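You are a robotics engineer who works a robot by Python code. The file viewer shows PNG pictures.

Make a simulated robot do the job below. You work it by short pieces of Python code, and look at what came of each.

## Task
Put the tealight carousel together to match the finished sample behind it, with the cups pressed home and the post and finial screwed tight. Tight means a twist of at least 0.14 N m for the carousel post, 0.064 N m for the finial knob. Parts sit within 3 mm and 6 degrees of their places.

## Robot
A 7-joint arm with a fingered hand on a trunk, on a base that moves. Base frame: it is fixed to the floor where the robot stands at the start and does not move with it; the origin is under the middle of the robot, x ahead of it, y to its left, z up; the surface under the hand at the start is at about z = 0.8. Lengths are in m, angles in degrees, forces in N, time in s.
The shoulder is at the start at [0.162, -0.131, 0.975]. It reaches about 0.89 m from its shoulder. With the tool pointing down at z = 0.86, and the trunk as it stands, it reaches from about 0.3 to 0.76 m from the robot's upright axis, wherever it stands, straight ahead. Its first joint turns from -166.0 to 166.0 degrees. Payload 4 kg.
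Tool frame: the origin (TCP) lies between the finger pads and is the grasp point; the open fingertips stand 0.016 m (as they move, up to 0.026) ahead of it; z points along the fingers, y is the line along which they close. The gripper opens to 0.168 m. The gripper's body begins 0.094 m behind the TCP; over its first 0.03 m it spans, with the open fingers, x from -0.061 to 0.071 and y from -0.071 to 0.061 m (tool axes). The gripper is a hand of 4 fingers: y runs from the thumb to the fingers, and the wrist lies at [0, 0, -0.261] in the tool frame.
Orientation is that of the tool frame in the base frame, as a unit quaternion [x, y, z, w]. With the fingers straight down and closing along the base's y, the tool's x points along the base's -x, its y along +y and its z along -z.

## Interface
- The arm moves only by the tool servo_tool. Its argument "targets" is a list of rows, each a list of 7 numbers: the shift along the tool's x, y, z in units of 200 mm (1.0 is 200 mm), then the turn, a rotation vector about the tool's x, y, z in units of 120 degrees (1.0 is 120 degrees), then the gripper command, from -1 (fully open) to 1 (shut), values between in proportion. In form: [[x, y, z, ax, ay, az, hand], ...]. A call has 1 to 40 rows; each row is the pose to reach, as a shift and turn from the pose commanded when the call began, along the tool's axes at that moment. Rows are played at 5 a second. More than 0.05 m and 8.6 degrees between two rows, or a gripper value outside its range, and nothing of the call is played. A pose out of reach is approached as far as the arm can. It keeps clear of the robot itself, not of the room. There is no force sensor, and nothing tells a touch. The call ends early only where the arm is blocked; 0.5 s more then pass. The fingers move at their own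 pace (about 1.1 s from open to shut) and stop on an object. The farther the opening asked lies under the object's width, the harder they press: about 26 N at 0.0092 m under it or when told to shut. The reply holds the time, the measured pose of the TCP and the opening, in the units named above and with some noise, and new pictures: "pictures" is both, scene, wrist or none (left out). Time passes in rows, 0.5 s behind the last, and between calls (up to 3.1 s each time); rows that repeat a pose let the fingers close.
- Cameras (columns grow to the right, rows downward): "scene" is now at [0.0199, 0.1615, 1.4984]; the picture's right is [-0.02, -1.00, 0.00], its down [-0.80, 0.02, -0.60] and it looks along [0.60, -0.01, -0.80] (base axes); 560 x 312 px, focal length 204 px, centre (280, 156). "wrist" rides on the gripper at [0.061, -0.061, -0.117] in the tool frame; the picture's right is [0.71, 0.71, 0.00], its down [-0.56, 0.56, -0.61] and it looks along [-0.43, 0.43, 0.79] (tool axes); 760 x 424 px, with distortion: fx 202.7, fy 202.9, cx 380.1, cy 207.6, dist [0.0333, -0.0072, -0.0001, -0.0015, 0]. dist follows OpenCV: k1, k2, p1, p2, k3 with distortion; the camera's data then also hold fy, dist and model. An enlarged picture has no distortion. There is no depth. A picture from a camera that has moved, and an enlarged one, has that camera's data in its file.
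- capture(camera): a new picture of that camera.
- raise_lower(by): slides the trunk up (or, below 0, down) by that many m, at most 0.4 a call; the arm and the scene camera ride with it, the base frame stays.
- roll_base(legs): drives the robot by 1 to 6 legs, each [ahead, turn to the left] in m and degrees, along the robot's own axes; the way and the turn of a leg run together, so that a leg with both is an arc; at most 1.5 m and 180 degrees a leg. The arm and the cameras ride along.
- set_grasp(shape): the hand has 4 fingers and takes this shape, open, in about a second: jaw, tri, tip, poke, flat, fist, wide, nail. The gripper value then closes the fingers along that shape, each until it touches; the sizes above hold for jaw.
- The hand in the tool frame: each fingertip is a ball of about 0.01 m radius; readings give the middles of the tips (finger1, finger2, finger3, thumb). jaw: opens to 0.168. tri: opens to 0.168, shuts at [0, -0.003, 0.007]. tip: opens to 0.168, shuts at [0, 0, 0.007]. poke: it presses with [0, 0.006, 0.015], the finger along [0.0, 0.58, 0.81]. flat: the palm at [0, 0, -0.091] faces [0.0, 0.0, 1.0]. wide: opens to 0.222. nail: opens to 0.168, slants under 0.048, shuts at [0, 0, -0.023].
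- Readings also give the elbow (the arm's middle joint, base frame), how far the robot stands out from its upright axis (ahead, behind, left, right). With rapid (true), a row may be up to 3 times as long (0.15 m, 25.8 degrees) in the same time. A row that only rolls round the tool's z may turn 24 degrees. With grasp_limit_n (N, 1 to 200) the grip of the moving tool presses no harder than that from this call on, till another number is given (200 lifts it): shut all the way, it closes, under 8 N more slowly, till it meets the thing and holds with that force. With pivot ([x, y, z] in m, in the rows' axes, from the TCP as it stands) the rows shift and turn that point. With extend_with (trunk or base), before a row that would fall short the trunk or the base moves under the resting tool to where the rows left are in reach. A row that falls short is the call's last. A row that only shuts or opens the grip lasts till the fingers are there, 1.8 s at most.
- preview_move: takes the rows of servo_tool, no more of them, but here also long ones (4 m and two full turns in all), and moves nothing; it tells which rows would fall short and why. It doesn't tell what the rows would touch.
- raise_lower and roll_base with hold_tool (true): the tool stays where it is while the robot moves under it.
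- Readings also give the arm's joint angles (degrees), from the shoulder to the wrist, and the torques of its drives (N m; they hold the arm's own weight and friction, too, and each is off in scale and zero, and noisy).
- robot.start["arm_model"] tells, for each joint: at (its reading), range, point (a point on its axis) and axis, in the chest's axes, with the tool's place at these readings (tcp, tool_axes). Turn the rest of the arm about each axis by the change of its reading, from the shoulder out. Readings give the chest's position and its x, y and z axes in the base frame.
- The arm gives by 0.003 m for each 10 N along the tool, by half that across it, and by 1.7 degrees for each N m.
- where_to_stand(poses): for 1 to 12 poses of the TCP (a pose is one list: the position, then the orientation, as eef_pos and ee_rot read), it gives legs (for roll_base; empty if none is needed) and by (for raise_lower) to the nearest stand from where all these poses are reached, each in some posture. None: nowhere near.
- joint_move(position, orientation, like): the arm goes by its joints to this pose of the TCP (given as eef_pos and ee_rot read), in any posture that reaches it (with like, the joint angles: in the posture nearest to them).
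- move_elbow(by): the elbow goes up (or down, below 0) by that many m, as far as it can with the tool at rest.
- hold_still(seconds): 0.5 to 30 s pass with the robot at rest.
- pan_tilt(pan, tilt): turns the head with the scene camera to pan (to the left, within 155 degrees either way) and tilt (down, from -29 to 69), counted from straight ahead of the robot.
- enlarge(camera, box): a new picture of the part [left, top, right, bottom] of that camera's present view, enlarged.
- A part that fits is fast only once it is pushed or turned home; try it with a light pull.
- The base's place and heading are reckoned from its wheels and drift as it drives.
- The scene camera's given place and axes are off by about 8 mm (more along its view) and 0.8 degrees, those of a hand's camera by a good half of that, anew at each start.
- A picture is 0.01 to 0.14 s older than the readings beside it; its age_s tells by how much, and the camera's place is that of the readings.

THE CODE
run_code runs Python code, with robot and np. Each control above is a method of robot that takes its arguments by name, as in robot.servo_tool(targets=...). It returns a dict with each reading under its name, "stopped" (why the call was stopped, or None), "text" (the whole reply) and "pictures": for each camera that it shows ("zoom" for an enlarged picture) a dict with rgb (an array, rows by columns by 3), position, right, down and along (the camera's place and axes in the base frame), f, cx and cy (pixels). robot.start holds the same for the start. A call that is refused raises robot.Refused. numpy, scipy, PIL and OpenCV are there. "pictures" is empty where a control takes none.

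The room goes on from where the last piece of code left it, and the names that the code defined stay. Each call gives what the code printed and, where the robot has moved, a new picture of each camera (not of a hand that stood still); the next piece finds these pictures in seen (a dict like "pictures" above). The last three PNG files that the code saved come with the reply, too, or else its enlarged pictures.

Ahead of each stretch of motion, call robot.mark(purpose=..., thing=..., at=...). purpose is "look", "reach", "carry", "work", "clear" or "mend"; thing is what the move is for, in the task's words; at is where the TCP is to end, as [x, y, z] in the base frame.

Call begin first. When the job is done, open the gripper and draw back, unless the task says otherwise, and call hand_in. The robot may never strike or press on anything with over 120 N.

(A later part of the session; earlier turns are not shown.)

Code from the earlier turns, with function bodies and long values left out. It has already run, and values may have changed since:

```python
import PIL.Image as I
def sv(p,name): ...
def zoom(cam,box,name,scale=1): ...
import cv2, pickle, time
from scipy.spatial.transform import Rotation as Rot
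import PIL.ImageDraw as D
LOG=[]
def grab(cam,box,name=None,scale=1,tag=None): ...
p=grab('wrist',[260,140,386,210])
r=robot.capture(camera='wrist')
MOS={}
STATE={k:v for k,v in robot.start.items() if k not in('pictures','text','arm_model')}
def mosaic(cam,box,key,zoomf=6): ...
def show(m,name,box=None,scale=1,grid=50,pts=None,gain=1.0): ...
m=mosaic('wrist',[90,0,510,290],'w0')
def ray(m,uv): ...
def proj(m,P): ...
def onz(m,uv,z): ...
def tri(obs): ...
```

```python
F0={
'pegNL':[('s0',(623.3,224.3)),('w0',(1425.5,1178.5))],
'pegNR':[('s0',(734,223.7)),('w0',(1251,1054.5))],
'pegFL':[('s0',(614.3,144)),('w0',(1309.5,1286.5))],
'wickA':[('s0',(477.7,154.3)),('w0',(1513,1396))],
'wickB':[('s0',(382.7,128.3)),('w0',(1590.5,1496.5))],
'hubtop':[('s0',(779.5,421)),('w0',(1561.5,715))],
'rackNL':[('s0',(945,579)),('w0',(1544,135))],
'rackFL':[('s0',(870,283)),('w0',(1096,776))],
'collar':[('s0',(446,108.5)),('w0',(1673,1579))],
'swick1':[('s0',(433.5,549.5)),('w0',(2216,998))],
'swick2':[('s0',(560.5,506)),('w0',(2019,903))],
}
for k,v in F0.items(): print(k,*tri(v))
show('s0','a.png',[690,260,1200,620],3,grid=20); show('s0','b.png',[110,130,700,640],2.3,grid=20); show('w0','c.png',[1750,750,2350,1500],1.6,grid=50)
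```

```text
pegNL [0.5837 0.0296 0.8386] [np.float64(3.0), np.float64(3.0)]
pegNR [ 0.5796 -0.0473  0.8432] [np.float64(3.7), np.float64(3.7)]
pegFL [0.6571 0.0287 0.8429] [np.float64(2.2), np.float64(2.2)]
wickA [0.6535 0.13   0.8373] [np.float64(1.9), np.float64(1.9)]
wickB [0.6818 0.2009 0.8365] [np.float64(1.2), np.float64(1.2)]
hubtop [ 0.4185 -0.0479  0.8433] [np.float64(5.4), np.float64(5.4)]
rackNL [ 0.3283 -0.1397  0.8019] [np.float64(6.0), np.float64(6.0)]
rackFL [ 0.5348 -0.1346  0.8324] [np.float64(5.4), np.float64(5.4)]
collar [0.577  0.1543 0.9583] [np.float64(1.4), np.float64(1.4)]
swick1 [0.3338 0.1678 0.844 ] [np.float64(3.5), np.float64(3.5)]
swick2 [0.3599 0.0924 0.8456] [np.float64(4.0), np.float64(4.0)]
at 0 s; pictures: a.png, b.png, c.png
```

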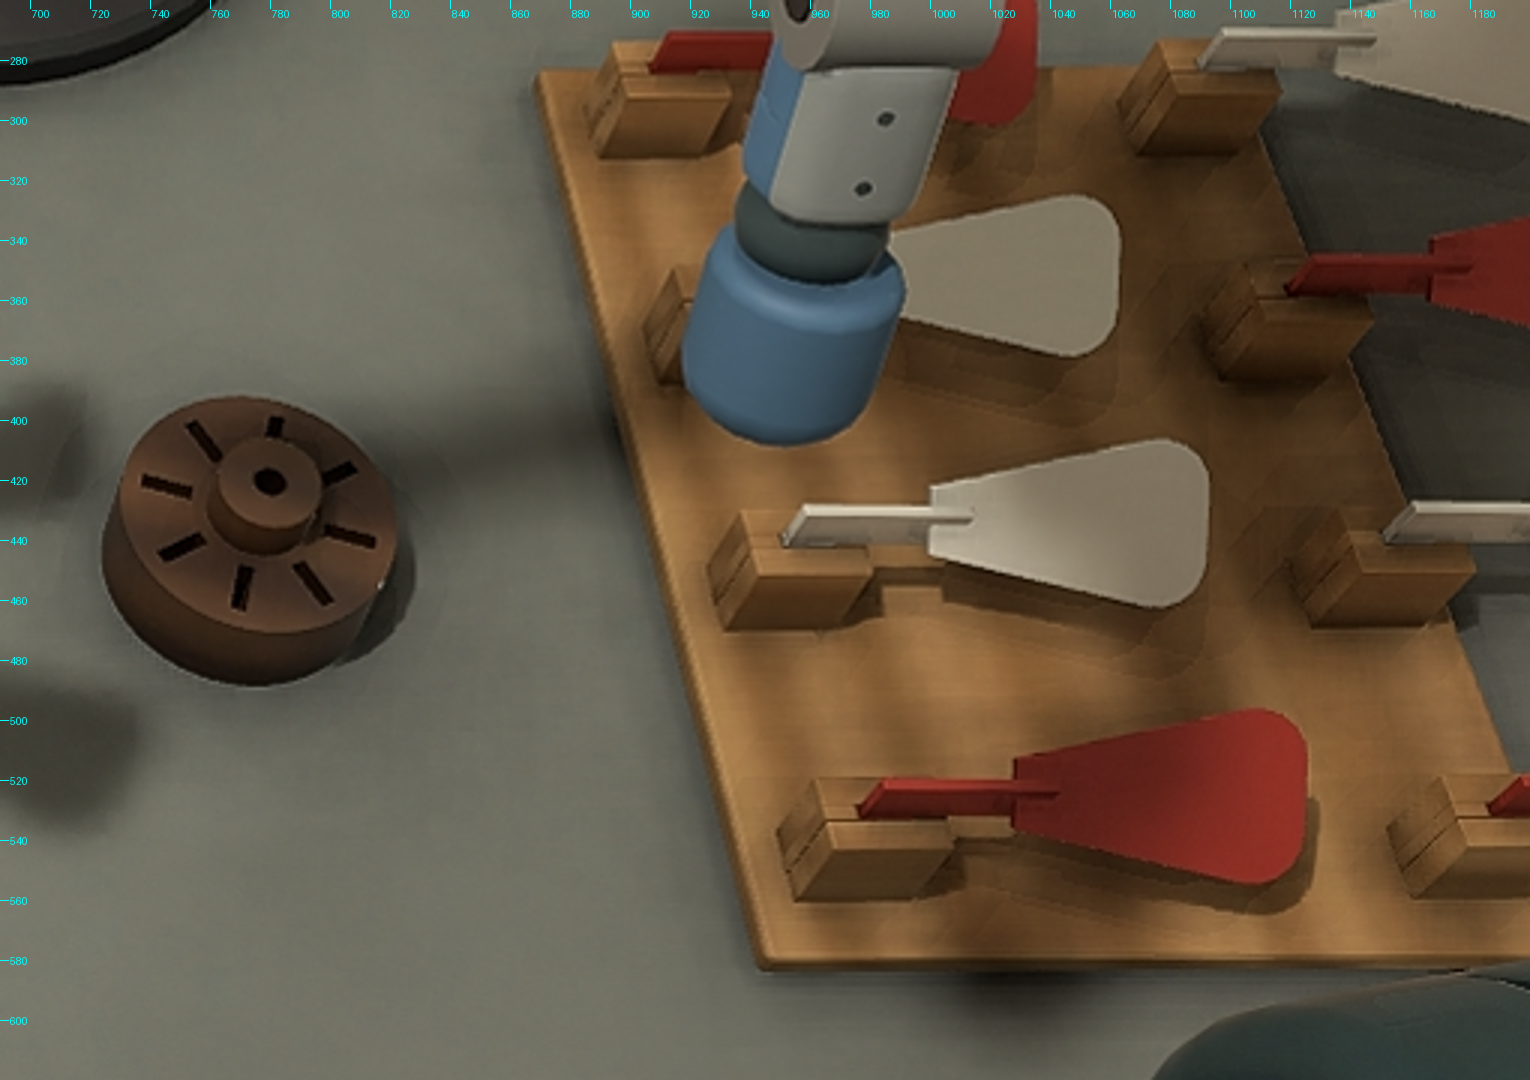

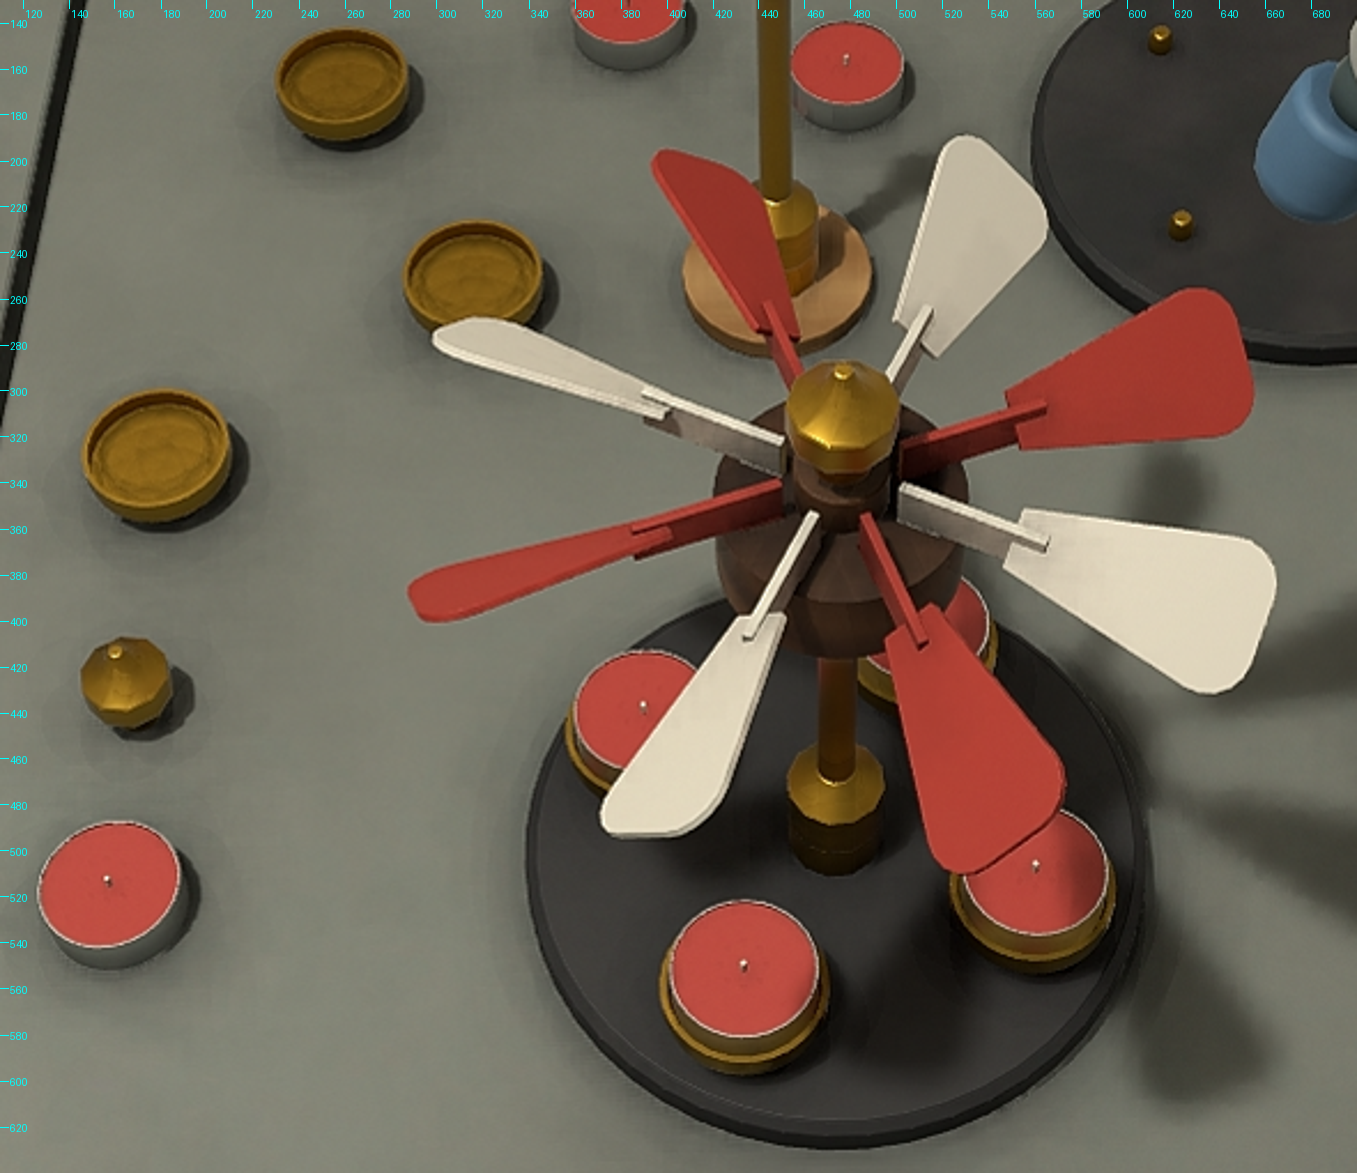

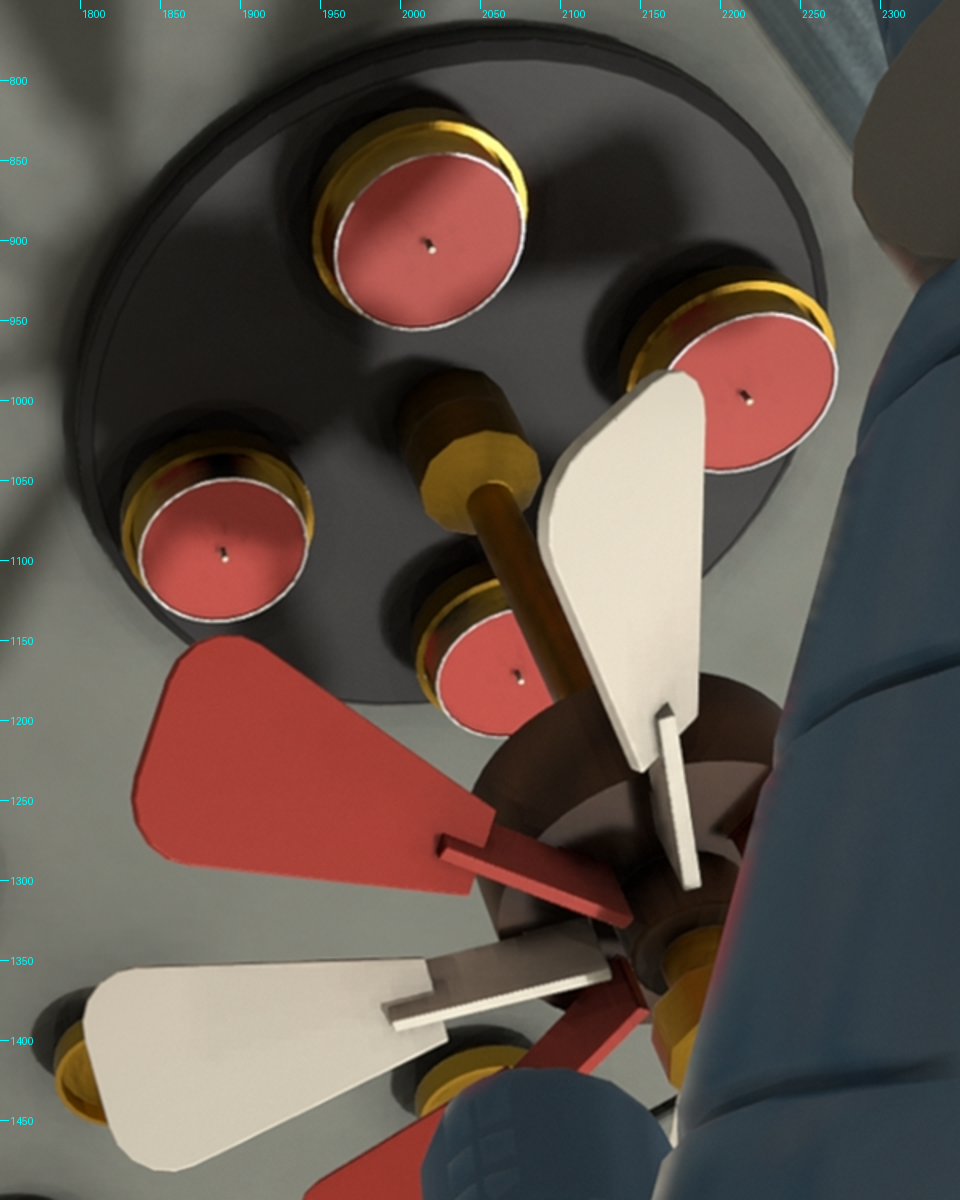

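```python
for k,uv,z in [('cupR',(927.5,178),0.822),('cupA',(258.5,163),0.822),('cupB',(315.5,247),0.822),('cupC',(177.5,323.5),0.822),('tlR',(880,99),0.826),('tlA',(478,157),0.826),('tlB',(383,131),0.826),('tlC',(157,514.5),0.826),('finial',(163,425),0.825),('edgeFar1',(300,81),0.81),('edgeFar2',(1100,78),0.81),('edgeNear',(500,651),0.81),('right1',(1160,85),0.81),('right2',(1365,505),0.81),('sample',(473,500),0.82),('hub',(776,431),0.835)]:
    print(k,onz('s0',uv,z))
r=robot.capture(camera='scene'); I.fromarray(r['pictures']['scene']['rgb']).resize((1400,780),I.BICUBIC).save('a.png')
show('s0','b.png',[800,0,1438,330],2.4,grid=20)
for P in [[0.62,-0.19,0.83],[0.72,-0.17,0.83],[0.64,0.3,0.83],[0.68,0.2,0.83],[0.35,0.33,0.83],[0.62,-0.01,1.08],[0.36,-0.3,0.85]]:
    print(P,robot.where_to_stand(poses=[P+[0,1,0,0]])['text'])
```

```text
cupR [ 0.6347 -0.2057  0.822 ]
cupA [0.6597 0.2948 0.822 ]
cupB [0.577 0.248 0.822]
cupC [0.5114 0.3388 0.822 ]
tlR [ 0.7149 -0.1874  0.826 ]
tlA [0.6589 0.1293 0.826 ]
tlB [0.6876 0.2011 0.826 ]
tlC [0.3653 0.3339 0.826 ]
finial [0.4292 0.3382 0.825 ]
edgeFar1 [0.7614 0.2702 0.81  ]
edgeFar2 [ 0.7522 -0.3801  0.81  ]
edgeNear [0.2819 0.1284 0.81  ]
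right1 [ 0.7431 -0.4259  0.81  ]
right2 [ 0.3653 -0.4163  0.81  ]
sample [0.3745 0.1415 0.82  ]
hub [ 0.4112 -0.0497  0.835 ]
[0.62, -0.19, 0.83] legs: []
by: 0.0
[0.72, -0.17, 0.83] legs: [[0.075, 0.0]]
by: 0.0
[0.64, 0.3, 0.83] legs: [[0.0, -90.0], [-0.225, 0.0], [0.0, 105.0]]
by: 0.0
[0.68, 0.2, 0.83] legs: [[0.0, 45.0], [0.1061, 0.0], [0.0, -45.0]]
by: 0.0
[0.35, 0.33, 0.83] legs: []
by: 0.0
[0.62, -0.01, 1.08] legs: [[0.0, 45.0], [0.1061, 0.0], [0.0, -45.0]]
by: 0.0
[0.36, -0.3, 0.85] legs: []
by: 0.0
at 0 s; pictures: scene, wrist, a.png, b.png
```

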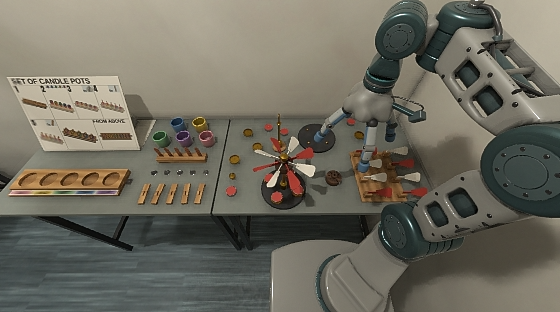

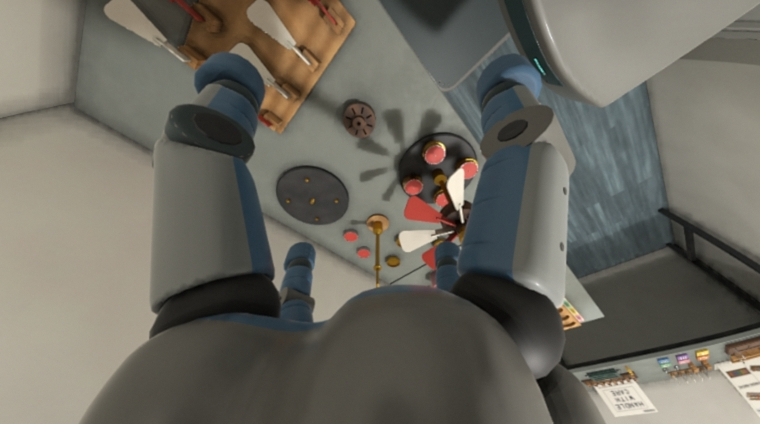

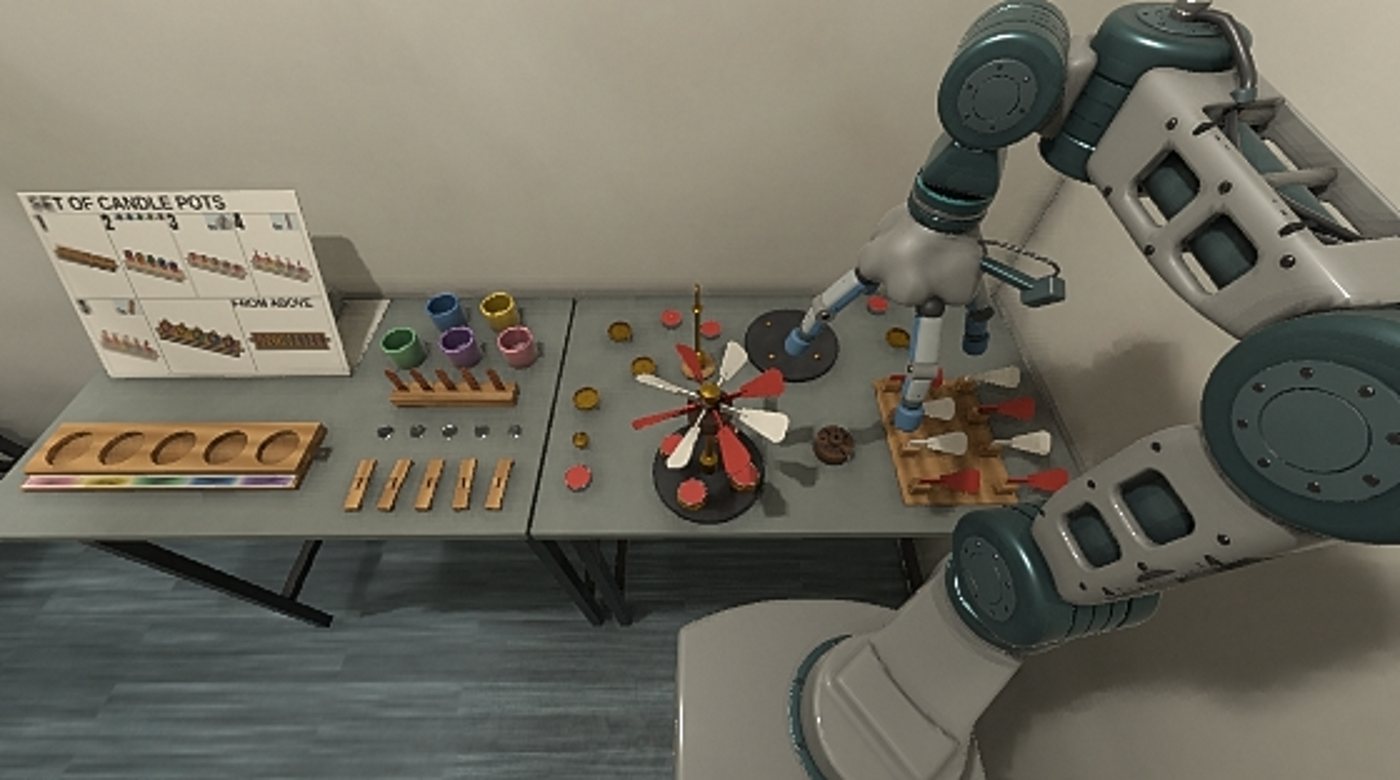

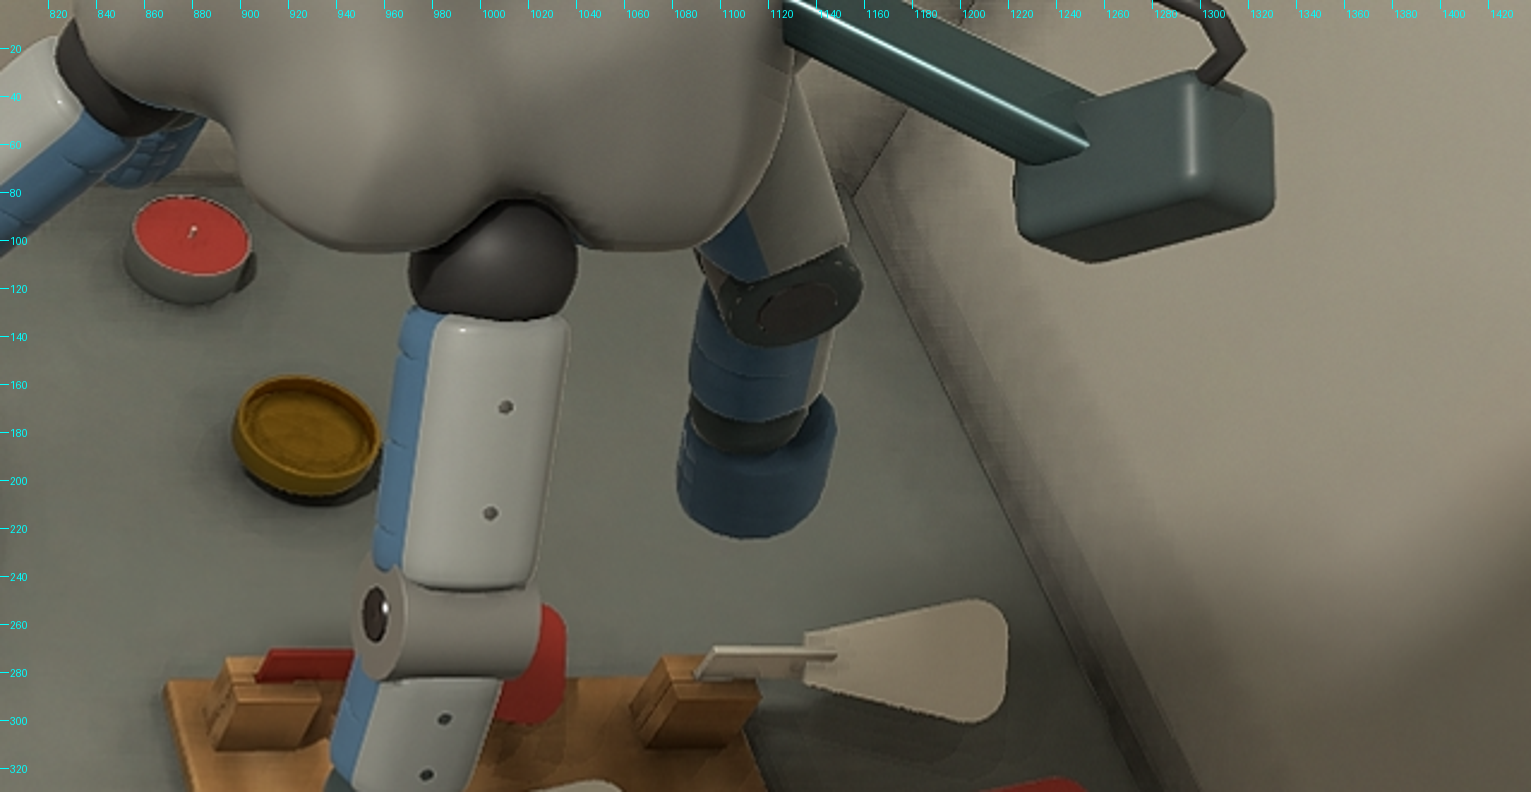

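```python
AM=robot.start['arm_model']
R0=np.diag([-1.,1,-1])
def Rz(a): return Rot.from_euler('z',a,degrees=True).as_matrix()
def Rx(a): return Rot.from_euler('x',a,degrees=True).as_matrix()
def Ry(a): return Rot.from_euler('y',a,degrees=True).as_matrix()
def RY(yaw): return Rz(yaw)@R0
def fk(q,chest=(0.0005,0.0003,1.0542)):
    pts=np.array(AM['point'],float); ax=np.array(AM['axis'],float); tcp=np.array(AM['tcp'],float); R=np.array(AM['tool_axes'],float).T
    for i in range(7):
        M=Rot.from_rotvec(ax[i]/np.linalg.norm(ax[i])*np.radians(q[i]-AM['at'][i])).as_matrix()
        o=pts[i].copy()
        pts[i+1:]=(pts[i+1:]-o)@M.T+o; ax[i+1:]=ax[i+1:]@M.T; tcp=M@(tcp-o)+o; R=M@R
    c=np.array(chest); return tcp+c,R,pts+c,ax
CMD=[np.array([0.3854,-0.0315,1.0935]),R0.copy()]
def row(P,R,g,base=None):
    P0,Rb=base or CMD
    return list(Rb.T@(np.asarray(P)-P0)/0.2)+list(np.degrees(Rot.from_matrix(Rb.T@R).as_rotvec())/120)+[float(g)]
def prev(poses):
    r=robot.preview_move(targets=[row(P,R,-1) for P,R in poses]); return r
for P in [[0.635,-0.206,0.83],[0.715,-0.187,0.83],[0.66,0.295,0.83],[0.688,0.2,0.83],[0.365,0.334,0.83],[0.62,-0.01,1.08],[0.36,-0.3,0.85]]:
    r=prev([([P[0],P[1],1.06],R0),(P,R0)]); print(P,r['text'])
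print(r.keys())
```

```text
[0.635, -0.206, 0.83] every row is in reach
fingertips at the last pose, as now bent (base frame): [[0.542, -0.206, 0.823], [0.635, -0.113, 0.823], [0.728, -0.206, 0.823], [0.635, -0.299, 0.823]]
[0.715, -0.187, 0.83] would fall short: row 1, 2 (row 1: the arm can't take that pose from this posture; short by 0.032 m and 0.0 degrees; another posture of the arm reaches the last pose; with extend_with the robot looks for a place from which the rows are in reach)
fingertips at the last pose, as now bent (base frame): [[0.622, -0.187, 0.823], [0.715, -0.094, 0.823], [0.808, -0.187, 0.823], [0.715, -0.28, 0.823]]
[0.66, 0.295, 0.83] would fall short: row 1 (row 1: the arm can't take that pose from this posture; short by 0.02 m and 0.0 degrees; another posture of the arm reaches the last pose; with extend_with the robot looks for a place from which the rows are in reach)
fingertips at the last pose, as now bent (base frame): [[0.567, 0.295, 0.823], [0.66, 0.388, 0.823], [0.753, 0.295, 0.823], [0.66, 0.202, 0.823]]
[0.688, 0.2, 0.83] would fall short: row 1 (row 1: the arm can't take that pose from this posture; short by 0.009 m and 0.0 degrees; another posture of the arm reaches the last pose; with extend_with the robot looks for a place from which the rows are in reach)
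fingertips at the last pose, as now bent (base frame): [[0.595, 0.2, 0.823], [0.688, 0.293, 0.823], [0.781, 0.2, 0.823], [0.688, 0.107, 0.823]]
[0.365, 0.334, 0.83] every row is in reach
fingertips at the last pose, as now bent (base frame): [[0.272, 0.334, 0.823], [0.365, 0.427, 0.823], [0.458, 0.334, 0.823], [0.365, 0.241, 0.823]]
[0.62, -0.01, 1.08] every row is in reach
fingertips at the last pose, as now bent (base frame): [[0.527, -0.01, 1.073], [0.62, 0.083, 1.073], [0.713, -0.01, 1.073], [0.62, -0.103, 1.073]]
[0.36, -0.3, 0.85] every row is in reach
fingertips at the last pose, as now bent (base frame): [[0.267, -0.3, 0.843], [0.36, -0.207, 0.843], [0.453, -0.3, 0.843], [0.36, -0.393, 0.843]]
dict_keys(['stopped', 'text', 'every row is in reach', 'fingertips at the last pose, as now bent (base frame)', 'pictures'])
at 0 s; pictures: scene, wrist
```

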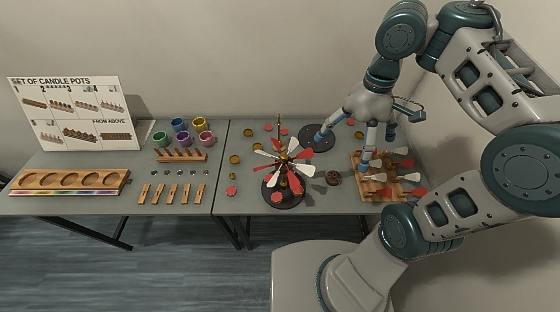

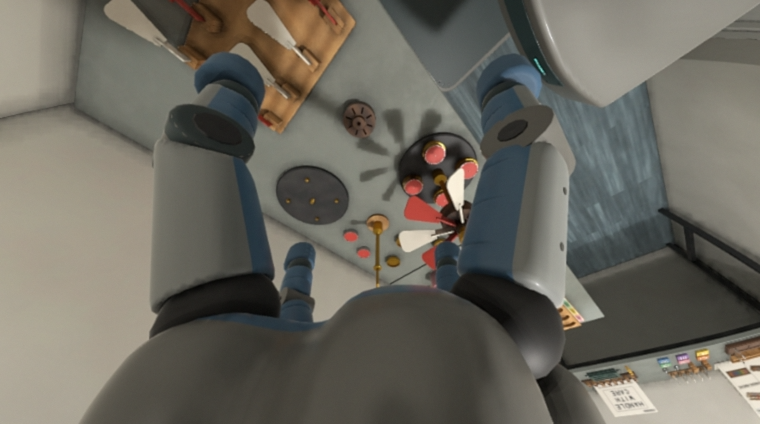

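```python
from scipy.spatial.transform import Slerp
GRIP=[-1.0]; HIST=[]
def gap2g(w): return float(np.clip(1-2*w/0.168,-1,1))
def upd(r):
    global STATE
    if 'eef_pos' in r:
        STATE={k:v for k,v in r.items() if k not in('pictures','text')}
        HIST.append(STATE)
    return r
def meas(): return np.array(STATE['eef_pos']),Rot.from_quat(STATE['ee_rot']).as_matrix()
def brief(r=None):
    P,R=meas(); s=STATE
    e=np.degrees(Rot.from_matrix(R@CMD[1].T).as_rotvec())
    print('t',s['time'],'P',P,'err mm',np.round(1000*(P-CMD[0]),1),'rot err',np.round(e,2),'gap',s['finger_gap'],'stopped',s['stopped'])
    print('  q',s['joint angles'],'tau',s['joint torques'],'chest',s['chest position'],'base',s['robot x, y, heading'])
    print('  tips',s['fingertips'])
def plan(wps,v=0.04,w=8.0,rad=0.04,vend=0.012,vstart=0.012,acc=0.014,start=None):
    # wps: list of (P,R,g); None keeps the value before. returns rows as poses
    P0,Rb=start or CMD
    Ps=[np.array(P0,float)];Rs=[Rb];gs=[GRIP[0]]
    for P,R,g in wps:
        Ps.append(Ps[-1] if P is None else np.array(P,float));Rs.append(Rs[-1] if R is None else R);gs.append(gs[-1] if g is None else g)
    n=len(Ps)-1
    L=[np.linalg.norm(Ps[i+1]-Ps[i]) for i in range(n)]
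    sl=Slerp(np.arange(n+1),Rot.from_matrix(np.array(Rs)))
    us=np.linspace(0,n,400*n+1)
    PP=np.stack([np.interp(us,np.arange(n+1),np.array(Ps)[:,k]) for k in range(3)],1)
    rads=rad if hasattr(rad,'__len__') else [rad]*n
    for i in range(1,n):
        if L[i-1]<1e-6 or L[i]<1e-6: continue
        d0=min(rads[i-1],L[i-1]*(0.5 if i>1 else 0.95)); d1=min(rads[i-1],L[i]*(0.5 if i<n-1 else 0.95))
        a=d0/L[i-1];b=d1/L[i]
        if a<=0 or b<=0: continue
        A=Ps[i]+(Ps[i-1]-Ps[i])*a;B=Ps[i]+(Ps[i+1]-Ps[i])*b
        k=(us>=i-a)&(us<=i+b); t=np.interp(us[k],[i-a,i,i+b],[0,.5,1])[:,None]
        PP[k]=(1-t)**2*A+2*t*(1-t)*Ps[i]+t*t*B
    RR=sl(us); gg=np.interp(us,np.arange(n+1),gs)
    dp=np.linalg.norm(np.diff(PP,axis=0),axis=1)
    dr=np.degrees((RR[:-1].inv()*RR[1:]).as_rotvec())
    pure=np.linalg.norm(dr[:,:2],axis=1)<1e-6
    ds=np.maximum.reduce([dp,np.linalg.norm(dr,axis=1)/w*v,np.abs(np.diff(gg))/0.35*v])+1e-9
    s=np.r_[0,np.cumsum(ds)];S=s[-1]
    vel=np.minimum.reduce([np.full_like(s,v),np.sqrt((vstart/2)**2+2*acc*s),np.sqrt((vend/2)**2+2*acc*0.6*(S-s))])
    T=np.r_[0,np.cumsum(ds/(0.5*(vel[1:]+vel[:-1])))]
    N=max(1,int(np.ceil(T[-1]-0.05)))
    uu=np.interp(np.arange(1,N+1)/N*T[-1],T,us); uu[-1]=n
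    return [(np.array([np.interp(u,us,PP[:,k]) for k in range(3)]),sl(u).as_matrix(),float(np.interp(u,us,gg))) for u in uu]
def play(poses,quiet=False,**kw):
    for i in range(0,len(poses),40):
        ch=poses[i:i+40]
        r=upd(robot.servo_tool(targets=[row(*p) for p in ch],**kw))
        CMD[0]=np.array(ch[-1][0],float);CMD[1]=ch[-1][1];GRIP[0]=ch[-1][2]
        if r['stopped'] or 'short' in r['text']:
            print('!!!',r['text']); break
    if not quiet: brief()
    return r
def check(poses):
    k=max(1,int(np.ceil(len(poses)/40)))
    r=robot.preview_move(targets=[row(*p) for p in poses[::-1][::k][::-1]]); print(len(poses),'rows:',r['text'].split('\n')[0]); return 'every row is in reach' in r['text']
ps=plan([([0.53,-0.13,1.0],R0,gap2g(0.11))])
if check(ps):
    robot.mark(purpose='reach',thing='cup',at=[0.635,-0.206,0.825])
    r=play(ps); print(r['text'])
```

```text
8 rows: every row is in reach
t 2.3 P [ 0.5301 -0.13    1.0006] err mm [0.1 0.  0.6] rot err [0. 0. 0.] gap 0.1096 stopped None
  q [17.2, -2.7, 0.5, 107.7, -0.1, 71.9, -104.5] tau [0.64, -0.25, -8.22, -5.75, 0.09, -0.07, -0.07] chest [0.0005, 0.0004, 1.0542] base [0.0025, 0.0016, -0.2]
  tips [[0.0631, 0.0003, 0.0067], [0.0006, 0.0641, 0.0072], [-0.0637, 0.0003, 0.0068], [0.0, -0.0636, 0.0067]]
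time: 2.3
eef_pos: [0.5301, -0.13, 1.0006]
ee_rot: [0.0, 1.0, 0.0, 0.0]
finger_gap: 0.1096
shape: jaw
fingertips: [[0.0631, 0.0003, 0.0067], [0.0006, 0.0641, 0.0072], [-0.0637, 0.0003, 0.0068], [0.0, -0.0636, 0.0067]]
joint angles: [17.2, -2.7, 0.5, 107.7, -0.1, 71.9, -104.5]
joint torques: [0.64, -0.25, -8.22, -5.75, 0.09, -0.07, -0.07]
elbow: [0.2554, -0.0585, 1.3181]
joints allow a turn about the tool's z of: [290.0, -70.0]
trunk travel left (down, up): [-0.539, 0.051]
robot x, y, heading: [0.0025, 0.0016, -0.2]
stands out: [0.623, 0.255, 0.267, 0.267]
chest position: [0.0005, 0.0004, 1.0542]
chest axes: [[1.0, 0.0, 0.0], [0.0, 1.0, -0.0001], [0.0, 0.0001, 1.0]]
head pan, tilt: [-1.1, 53.4]
at 2 s; pictures: scene, wrist
```

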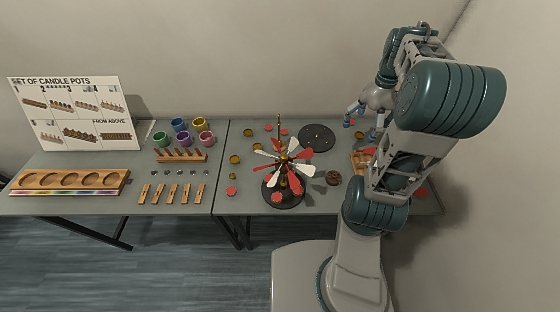

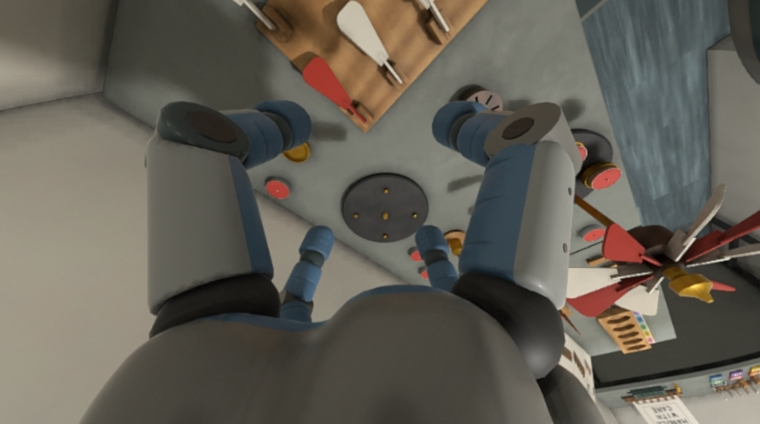

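```python
t0=time.time()
m=mosaic('wrist',[0,0,760,330],'w1'); print(m['rgb'].shape,time.time()-t0)
m=mosaic('scene',[205,60,445,215],'s1')
print(MOS['w1']['position'],MOS['w1']['right'],MOS['w1']['along'],MOS['s1']['position'],MOS['s1']['along'])
show('w1','a.png',scale=0.36,grid=200); show('s1','b.png',grid=100)
```

```text
(1979, 4554, 3) 108.99212622642517
[ 0.4678 -0.1895  1.1175] [-0.7074  0.7068 -0.0004] [ 0.4352  0.4351 -0.7882] [0.0199 0.1616 1.4984] [ 0.5961 -0.0117 -0.8028]
at 2 s; pictures: a.png, b.png
```

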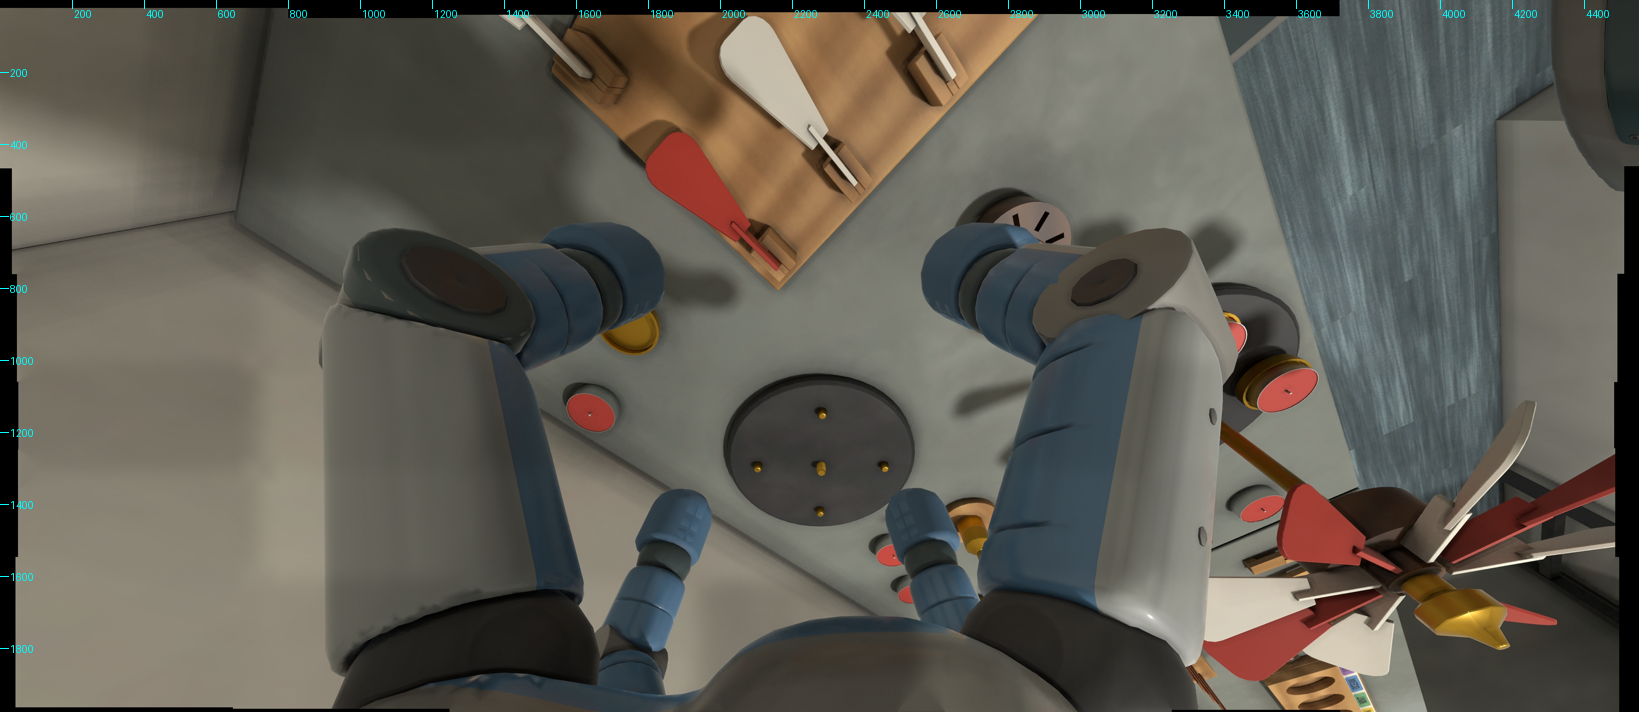

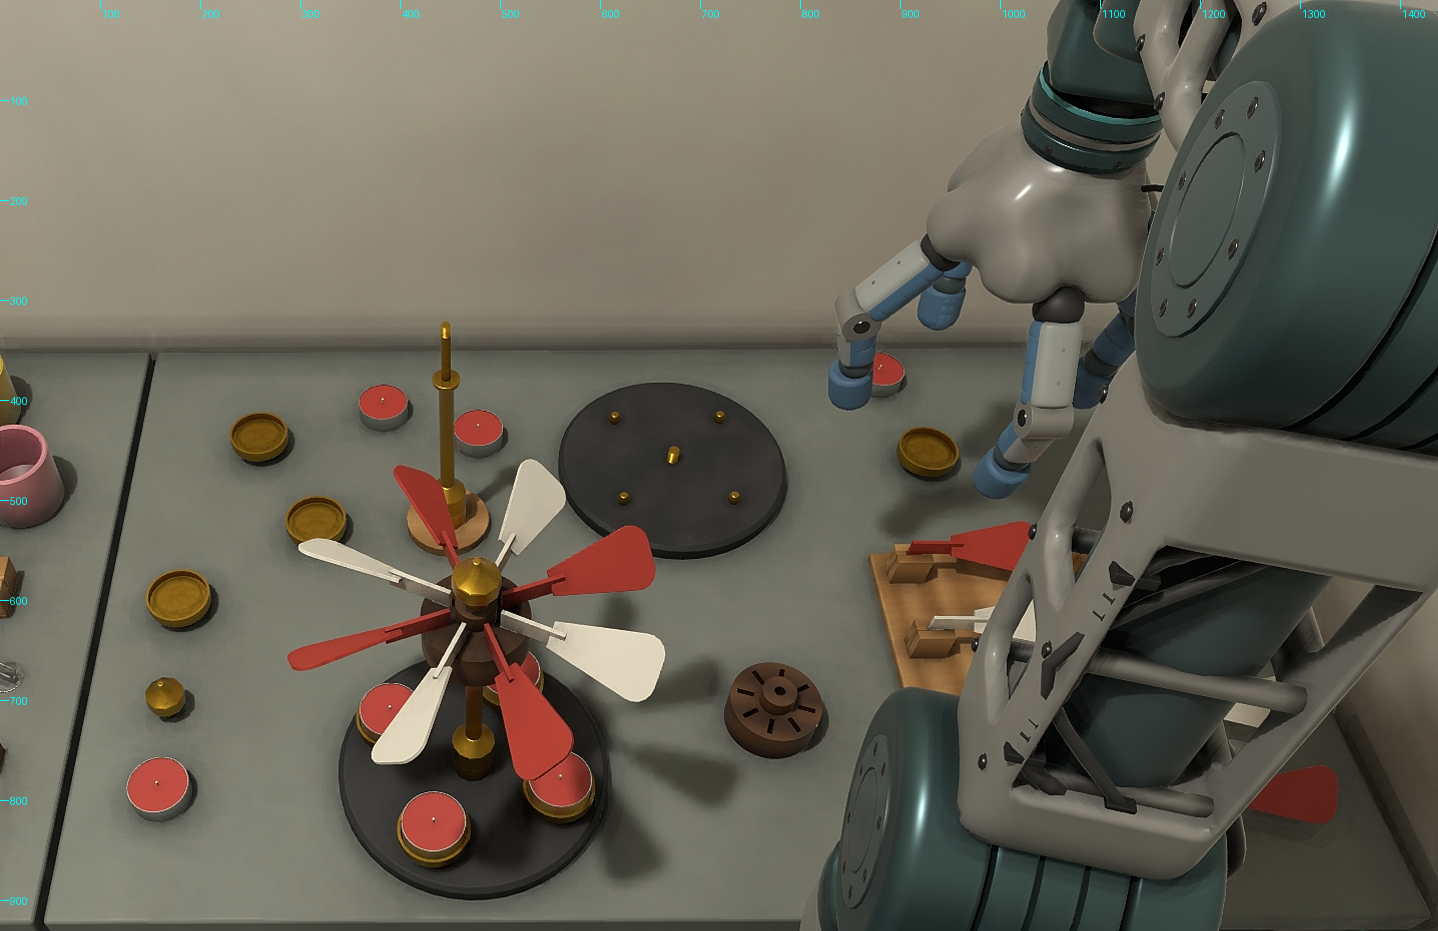

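```python
def sheet(items,name,half=20,sc=7,cols=5,gain=1.3):
    n=len(items);rows=(n+cols-1)//cols;S=2*half*sc
    im=I.new('RGB',(cols*(S+4),rows*(S+4)))
    for i,(lab,v,uv) in enumerate(items):
        m=MOS[v];x,y=int(round(uv[0])),int(round(uv[1]))
        c=I.fromarray(m['rgb']).crop([x-half,y-half,x+half,y+half])
        c=I.fromarray(np.clip(255*(np.asarray(c)/255.)**(1/gain),0,255).astype('uint8')).resize((S,S),I.BICUBIC)
        d=D.Draw(c);X=(uv[0]-x+half)*sc;Y=(uv[1]-y+half)*sc
        for a,b in((3,9),(-9,-3)):
            d.line([X+a,Y,X+b,Y],fill=(0,255,255));d.line([X,Y+a,X,Y+b],fill=(0,255,255))
        d.text((2,2),f'{lab} {v} ({uv[0]:.1f},{uv[1]:.1f})',fill=(255,255,255))
        im.paste(c,((i%cols)*(S+4),(i//cols)*(S+4)))
    im.save(name)
MOS['w0']['state']={k:v for k,v in robot.start.items() if k not in('pictures','text','arm_model')}
off=np.array([MOS['s1']['cx']-MOS['s0']['cx'],MOS['s1']['cy']-MOS['s0']['cy']]);print(off)
PT={
'pegNL':{'s0':(623.3,224.3),'w0':(1425.5,1178.5),'w1':(2458,1301)},
'pegNR':{'s0':(734,223.7),'w0':(1251,1054.5),'w1':(2283,1154)},
'pegFL':{'s0':(614.3,144),'w0':(1309.5,1286.5),'w1':(2278,1427)},
'pegFR':{'s1':(720,414),'w0':(1139,1179),'w1':(2102,1301)},
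'stud':{'s1':(674.5,449),'w0':(1280,1185),'w1':(2280,1309)},
'wickA':{'s0':(477.7,154.3),'w0':(1513,1396),'w1':(2483,1543)},
'wickB':{'s0':(382.7,128.3),'w0':(1590.5,1496.5)},
'wickR':{'s0':(880.5,96),'w1':(1638,1151)},
'wickC':{'s0':(156.7,512.7),'w1':(3510,1417)},
'swick1':{'s0':(433.5,549.5),'w0':(2218,1000),'w1':(3581,1090)},
'swick2':{'s0':(560.5,506),'w0':(2019.5,905.5)},
'swick3':{'s0':(389.7,437),'w0':(2075,1174.5)},
'hubtop':{'s0':(779.8,420.3),'w0':(1561.5,715)},
'sfin':{'s0':(476.5,291),'w1':(4178,1793)},
}
its=[(k,v,uv) for k,o in PT.items() for v,uv in o.items()]
sheet(its[:20],'a.png');sheet(its[20:],'b.png')
show('w1','c.png',[1500,0,2950,900],1.1,grid=50,gain=1.3)
```

```text
[  0.     270.4419]
at 2 s; pictures: a.png, b.png, c.png
```

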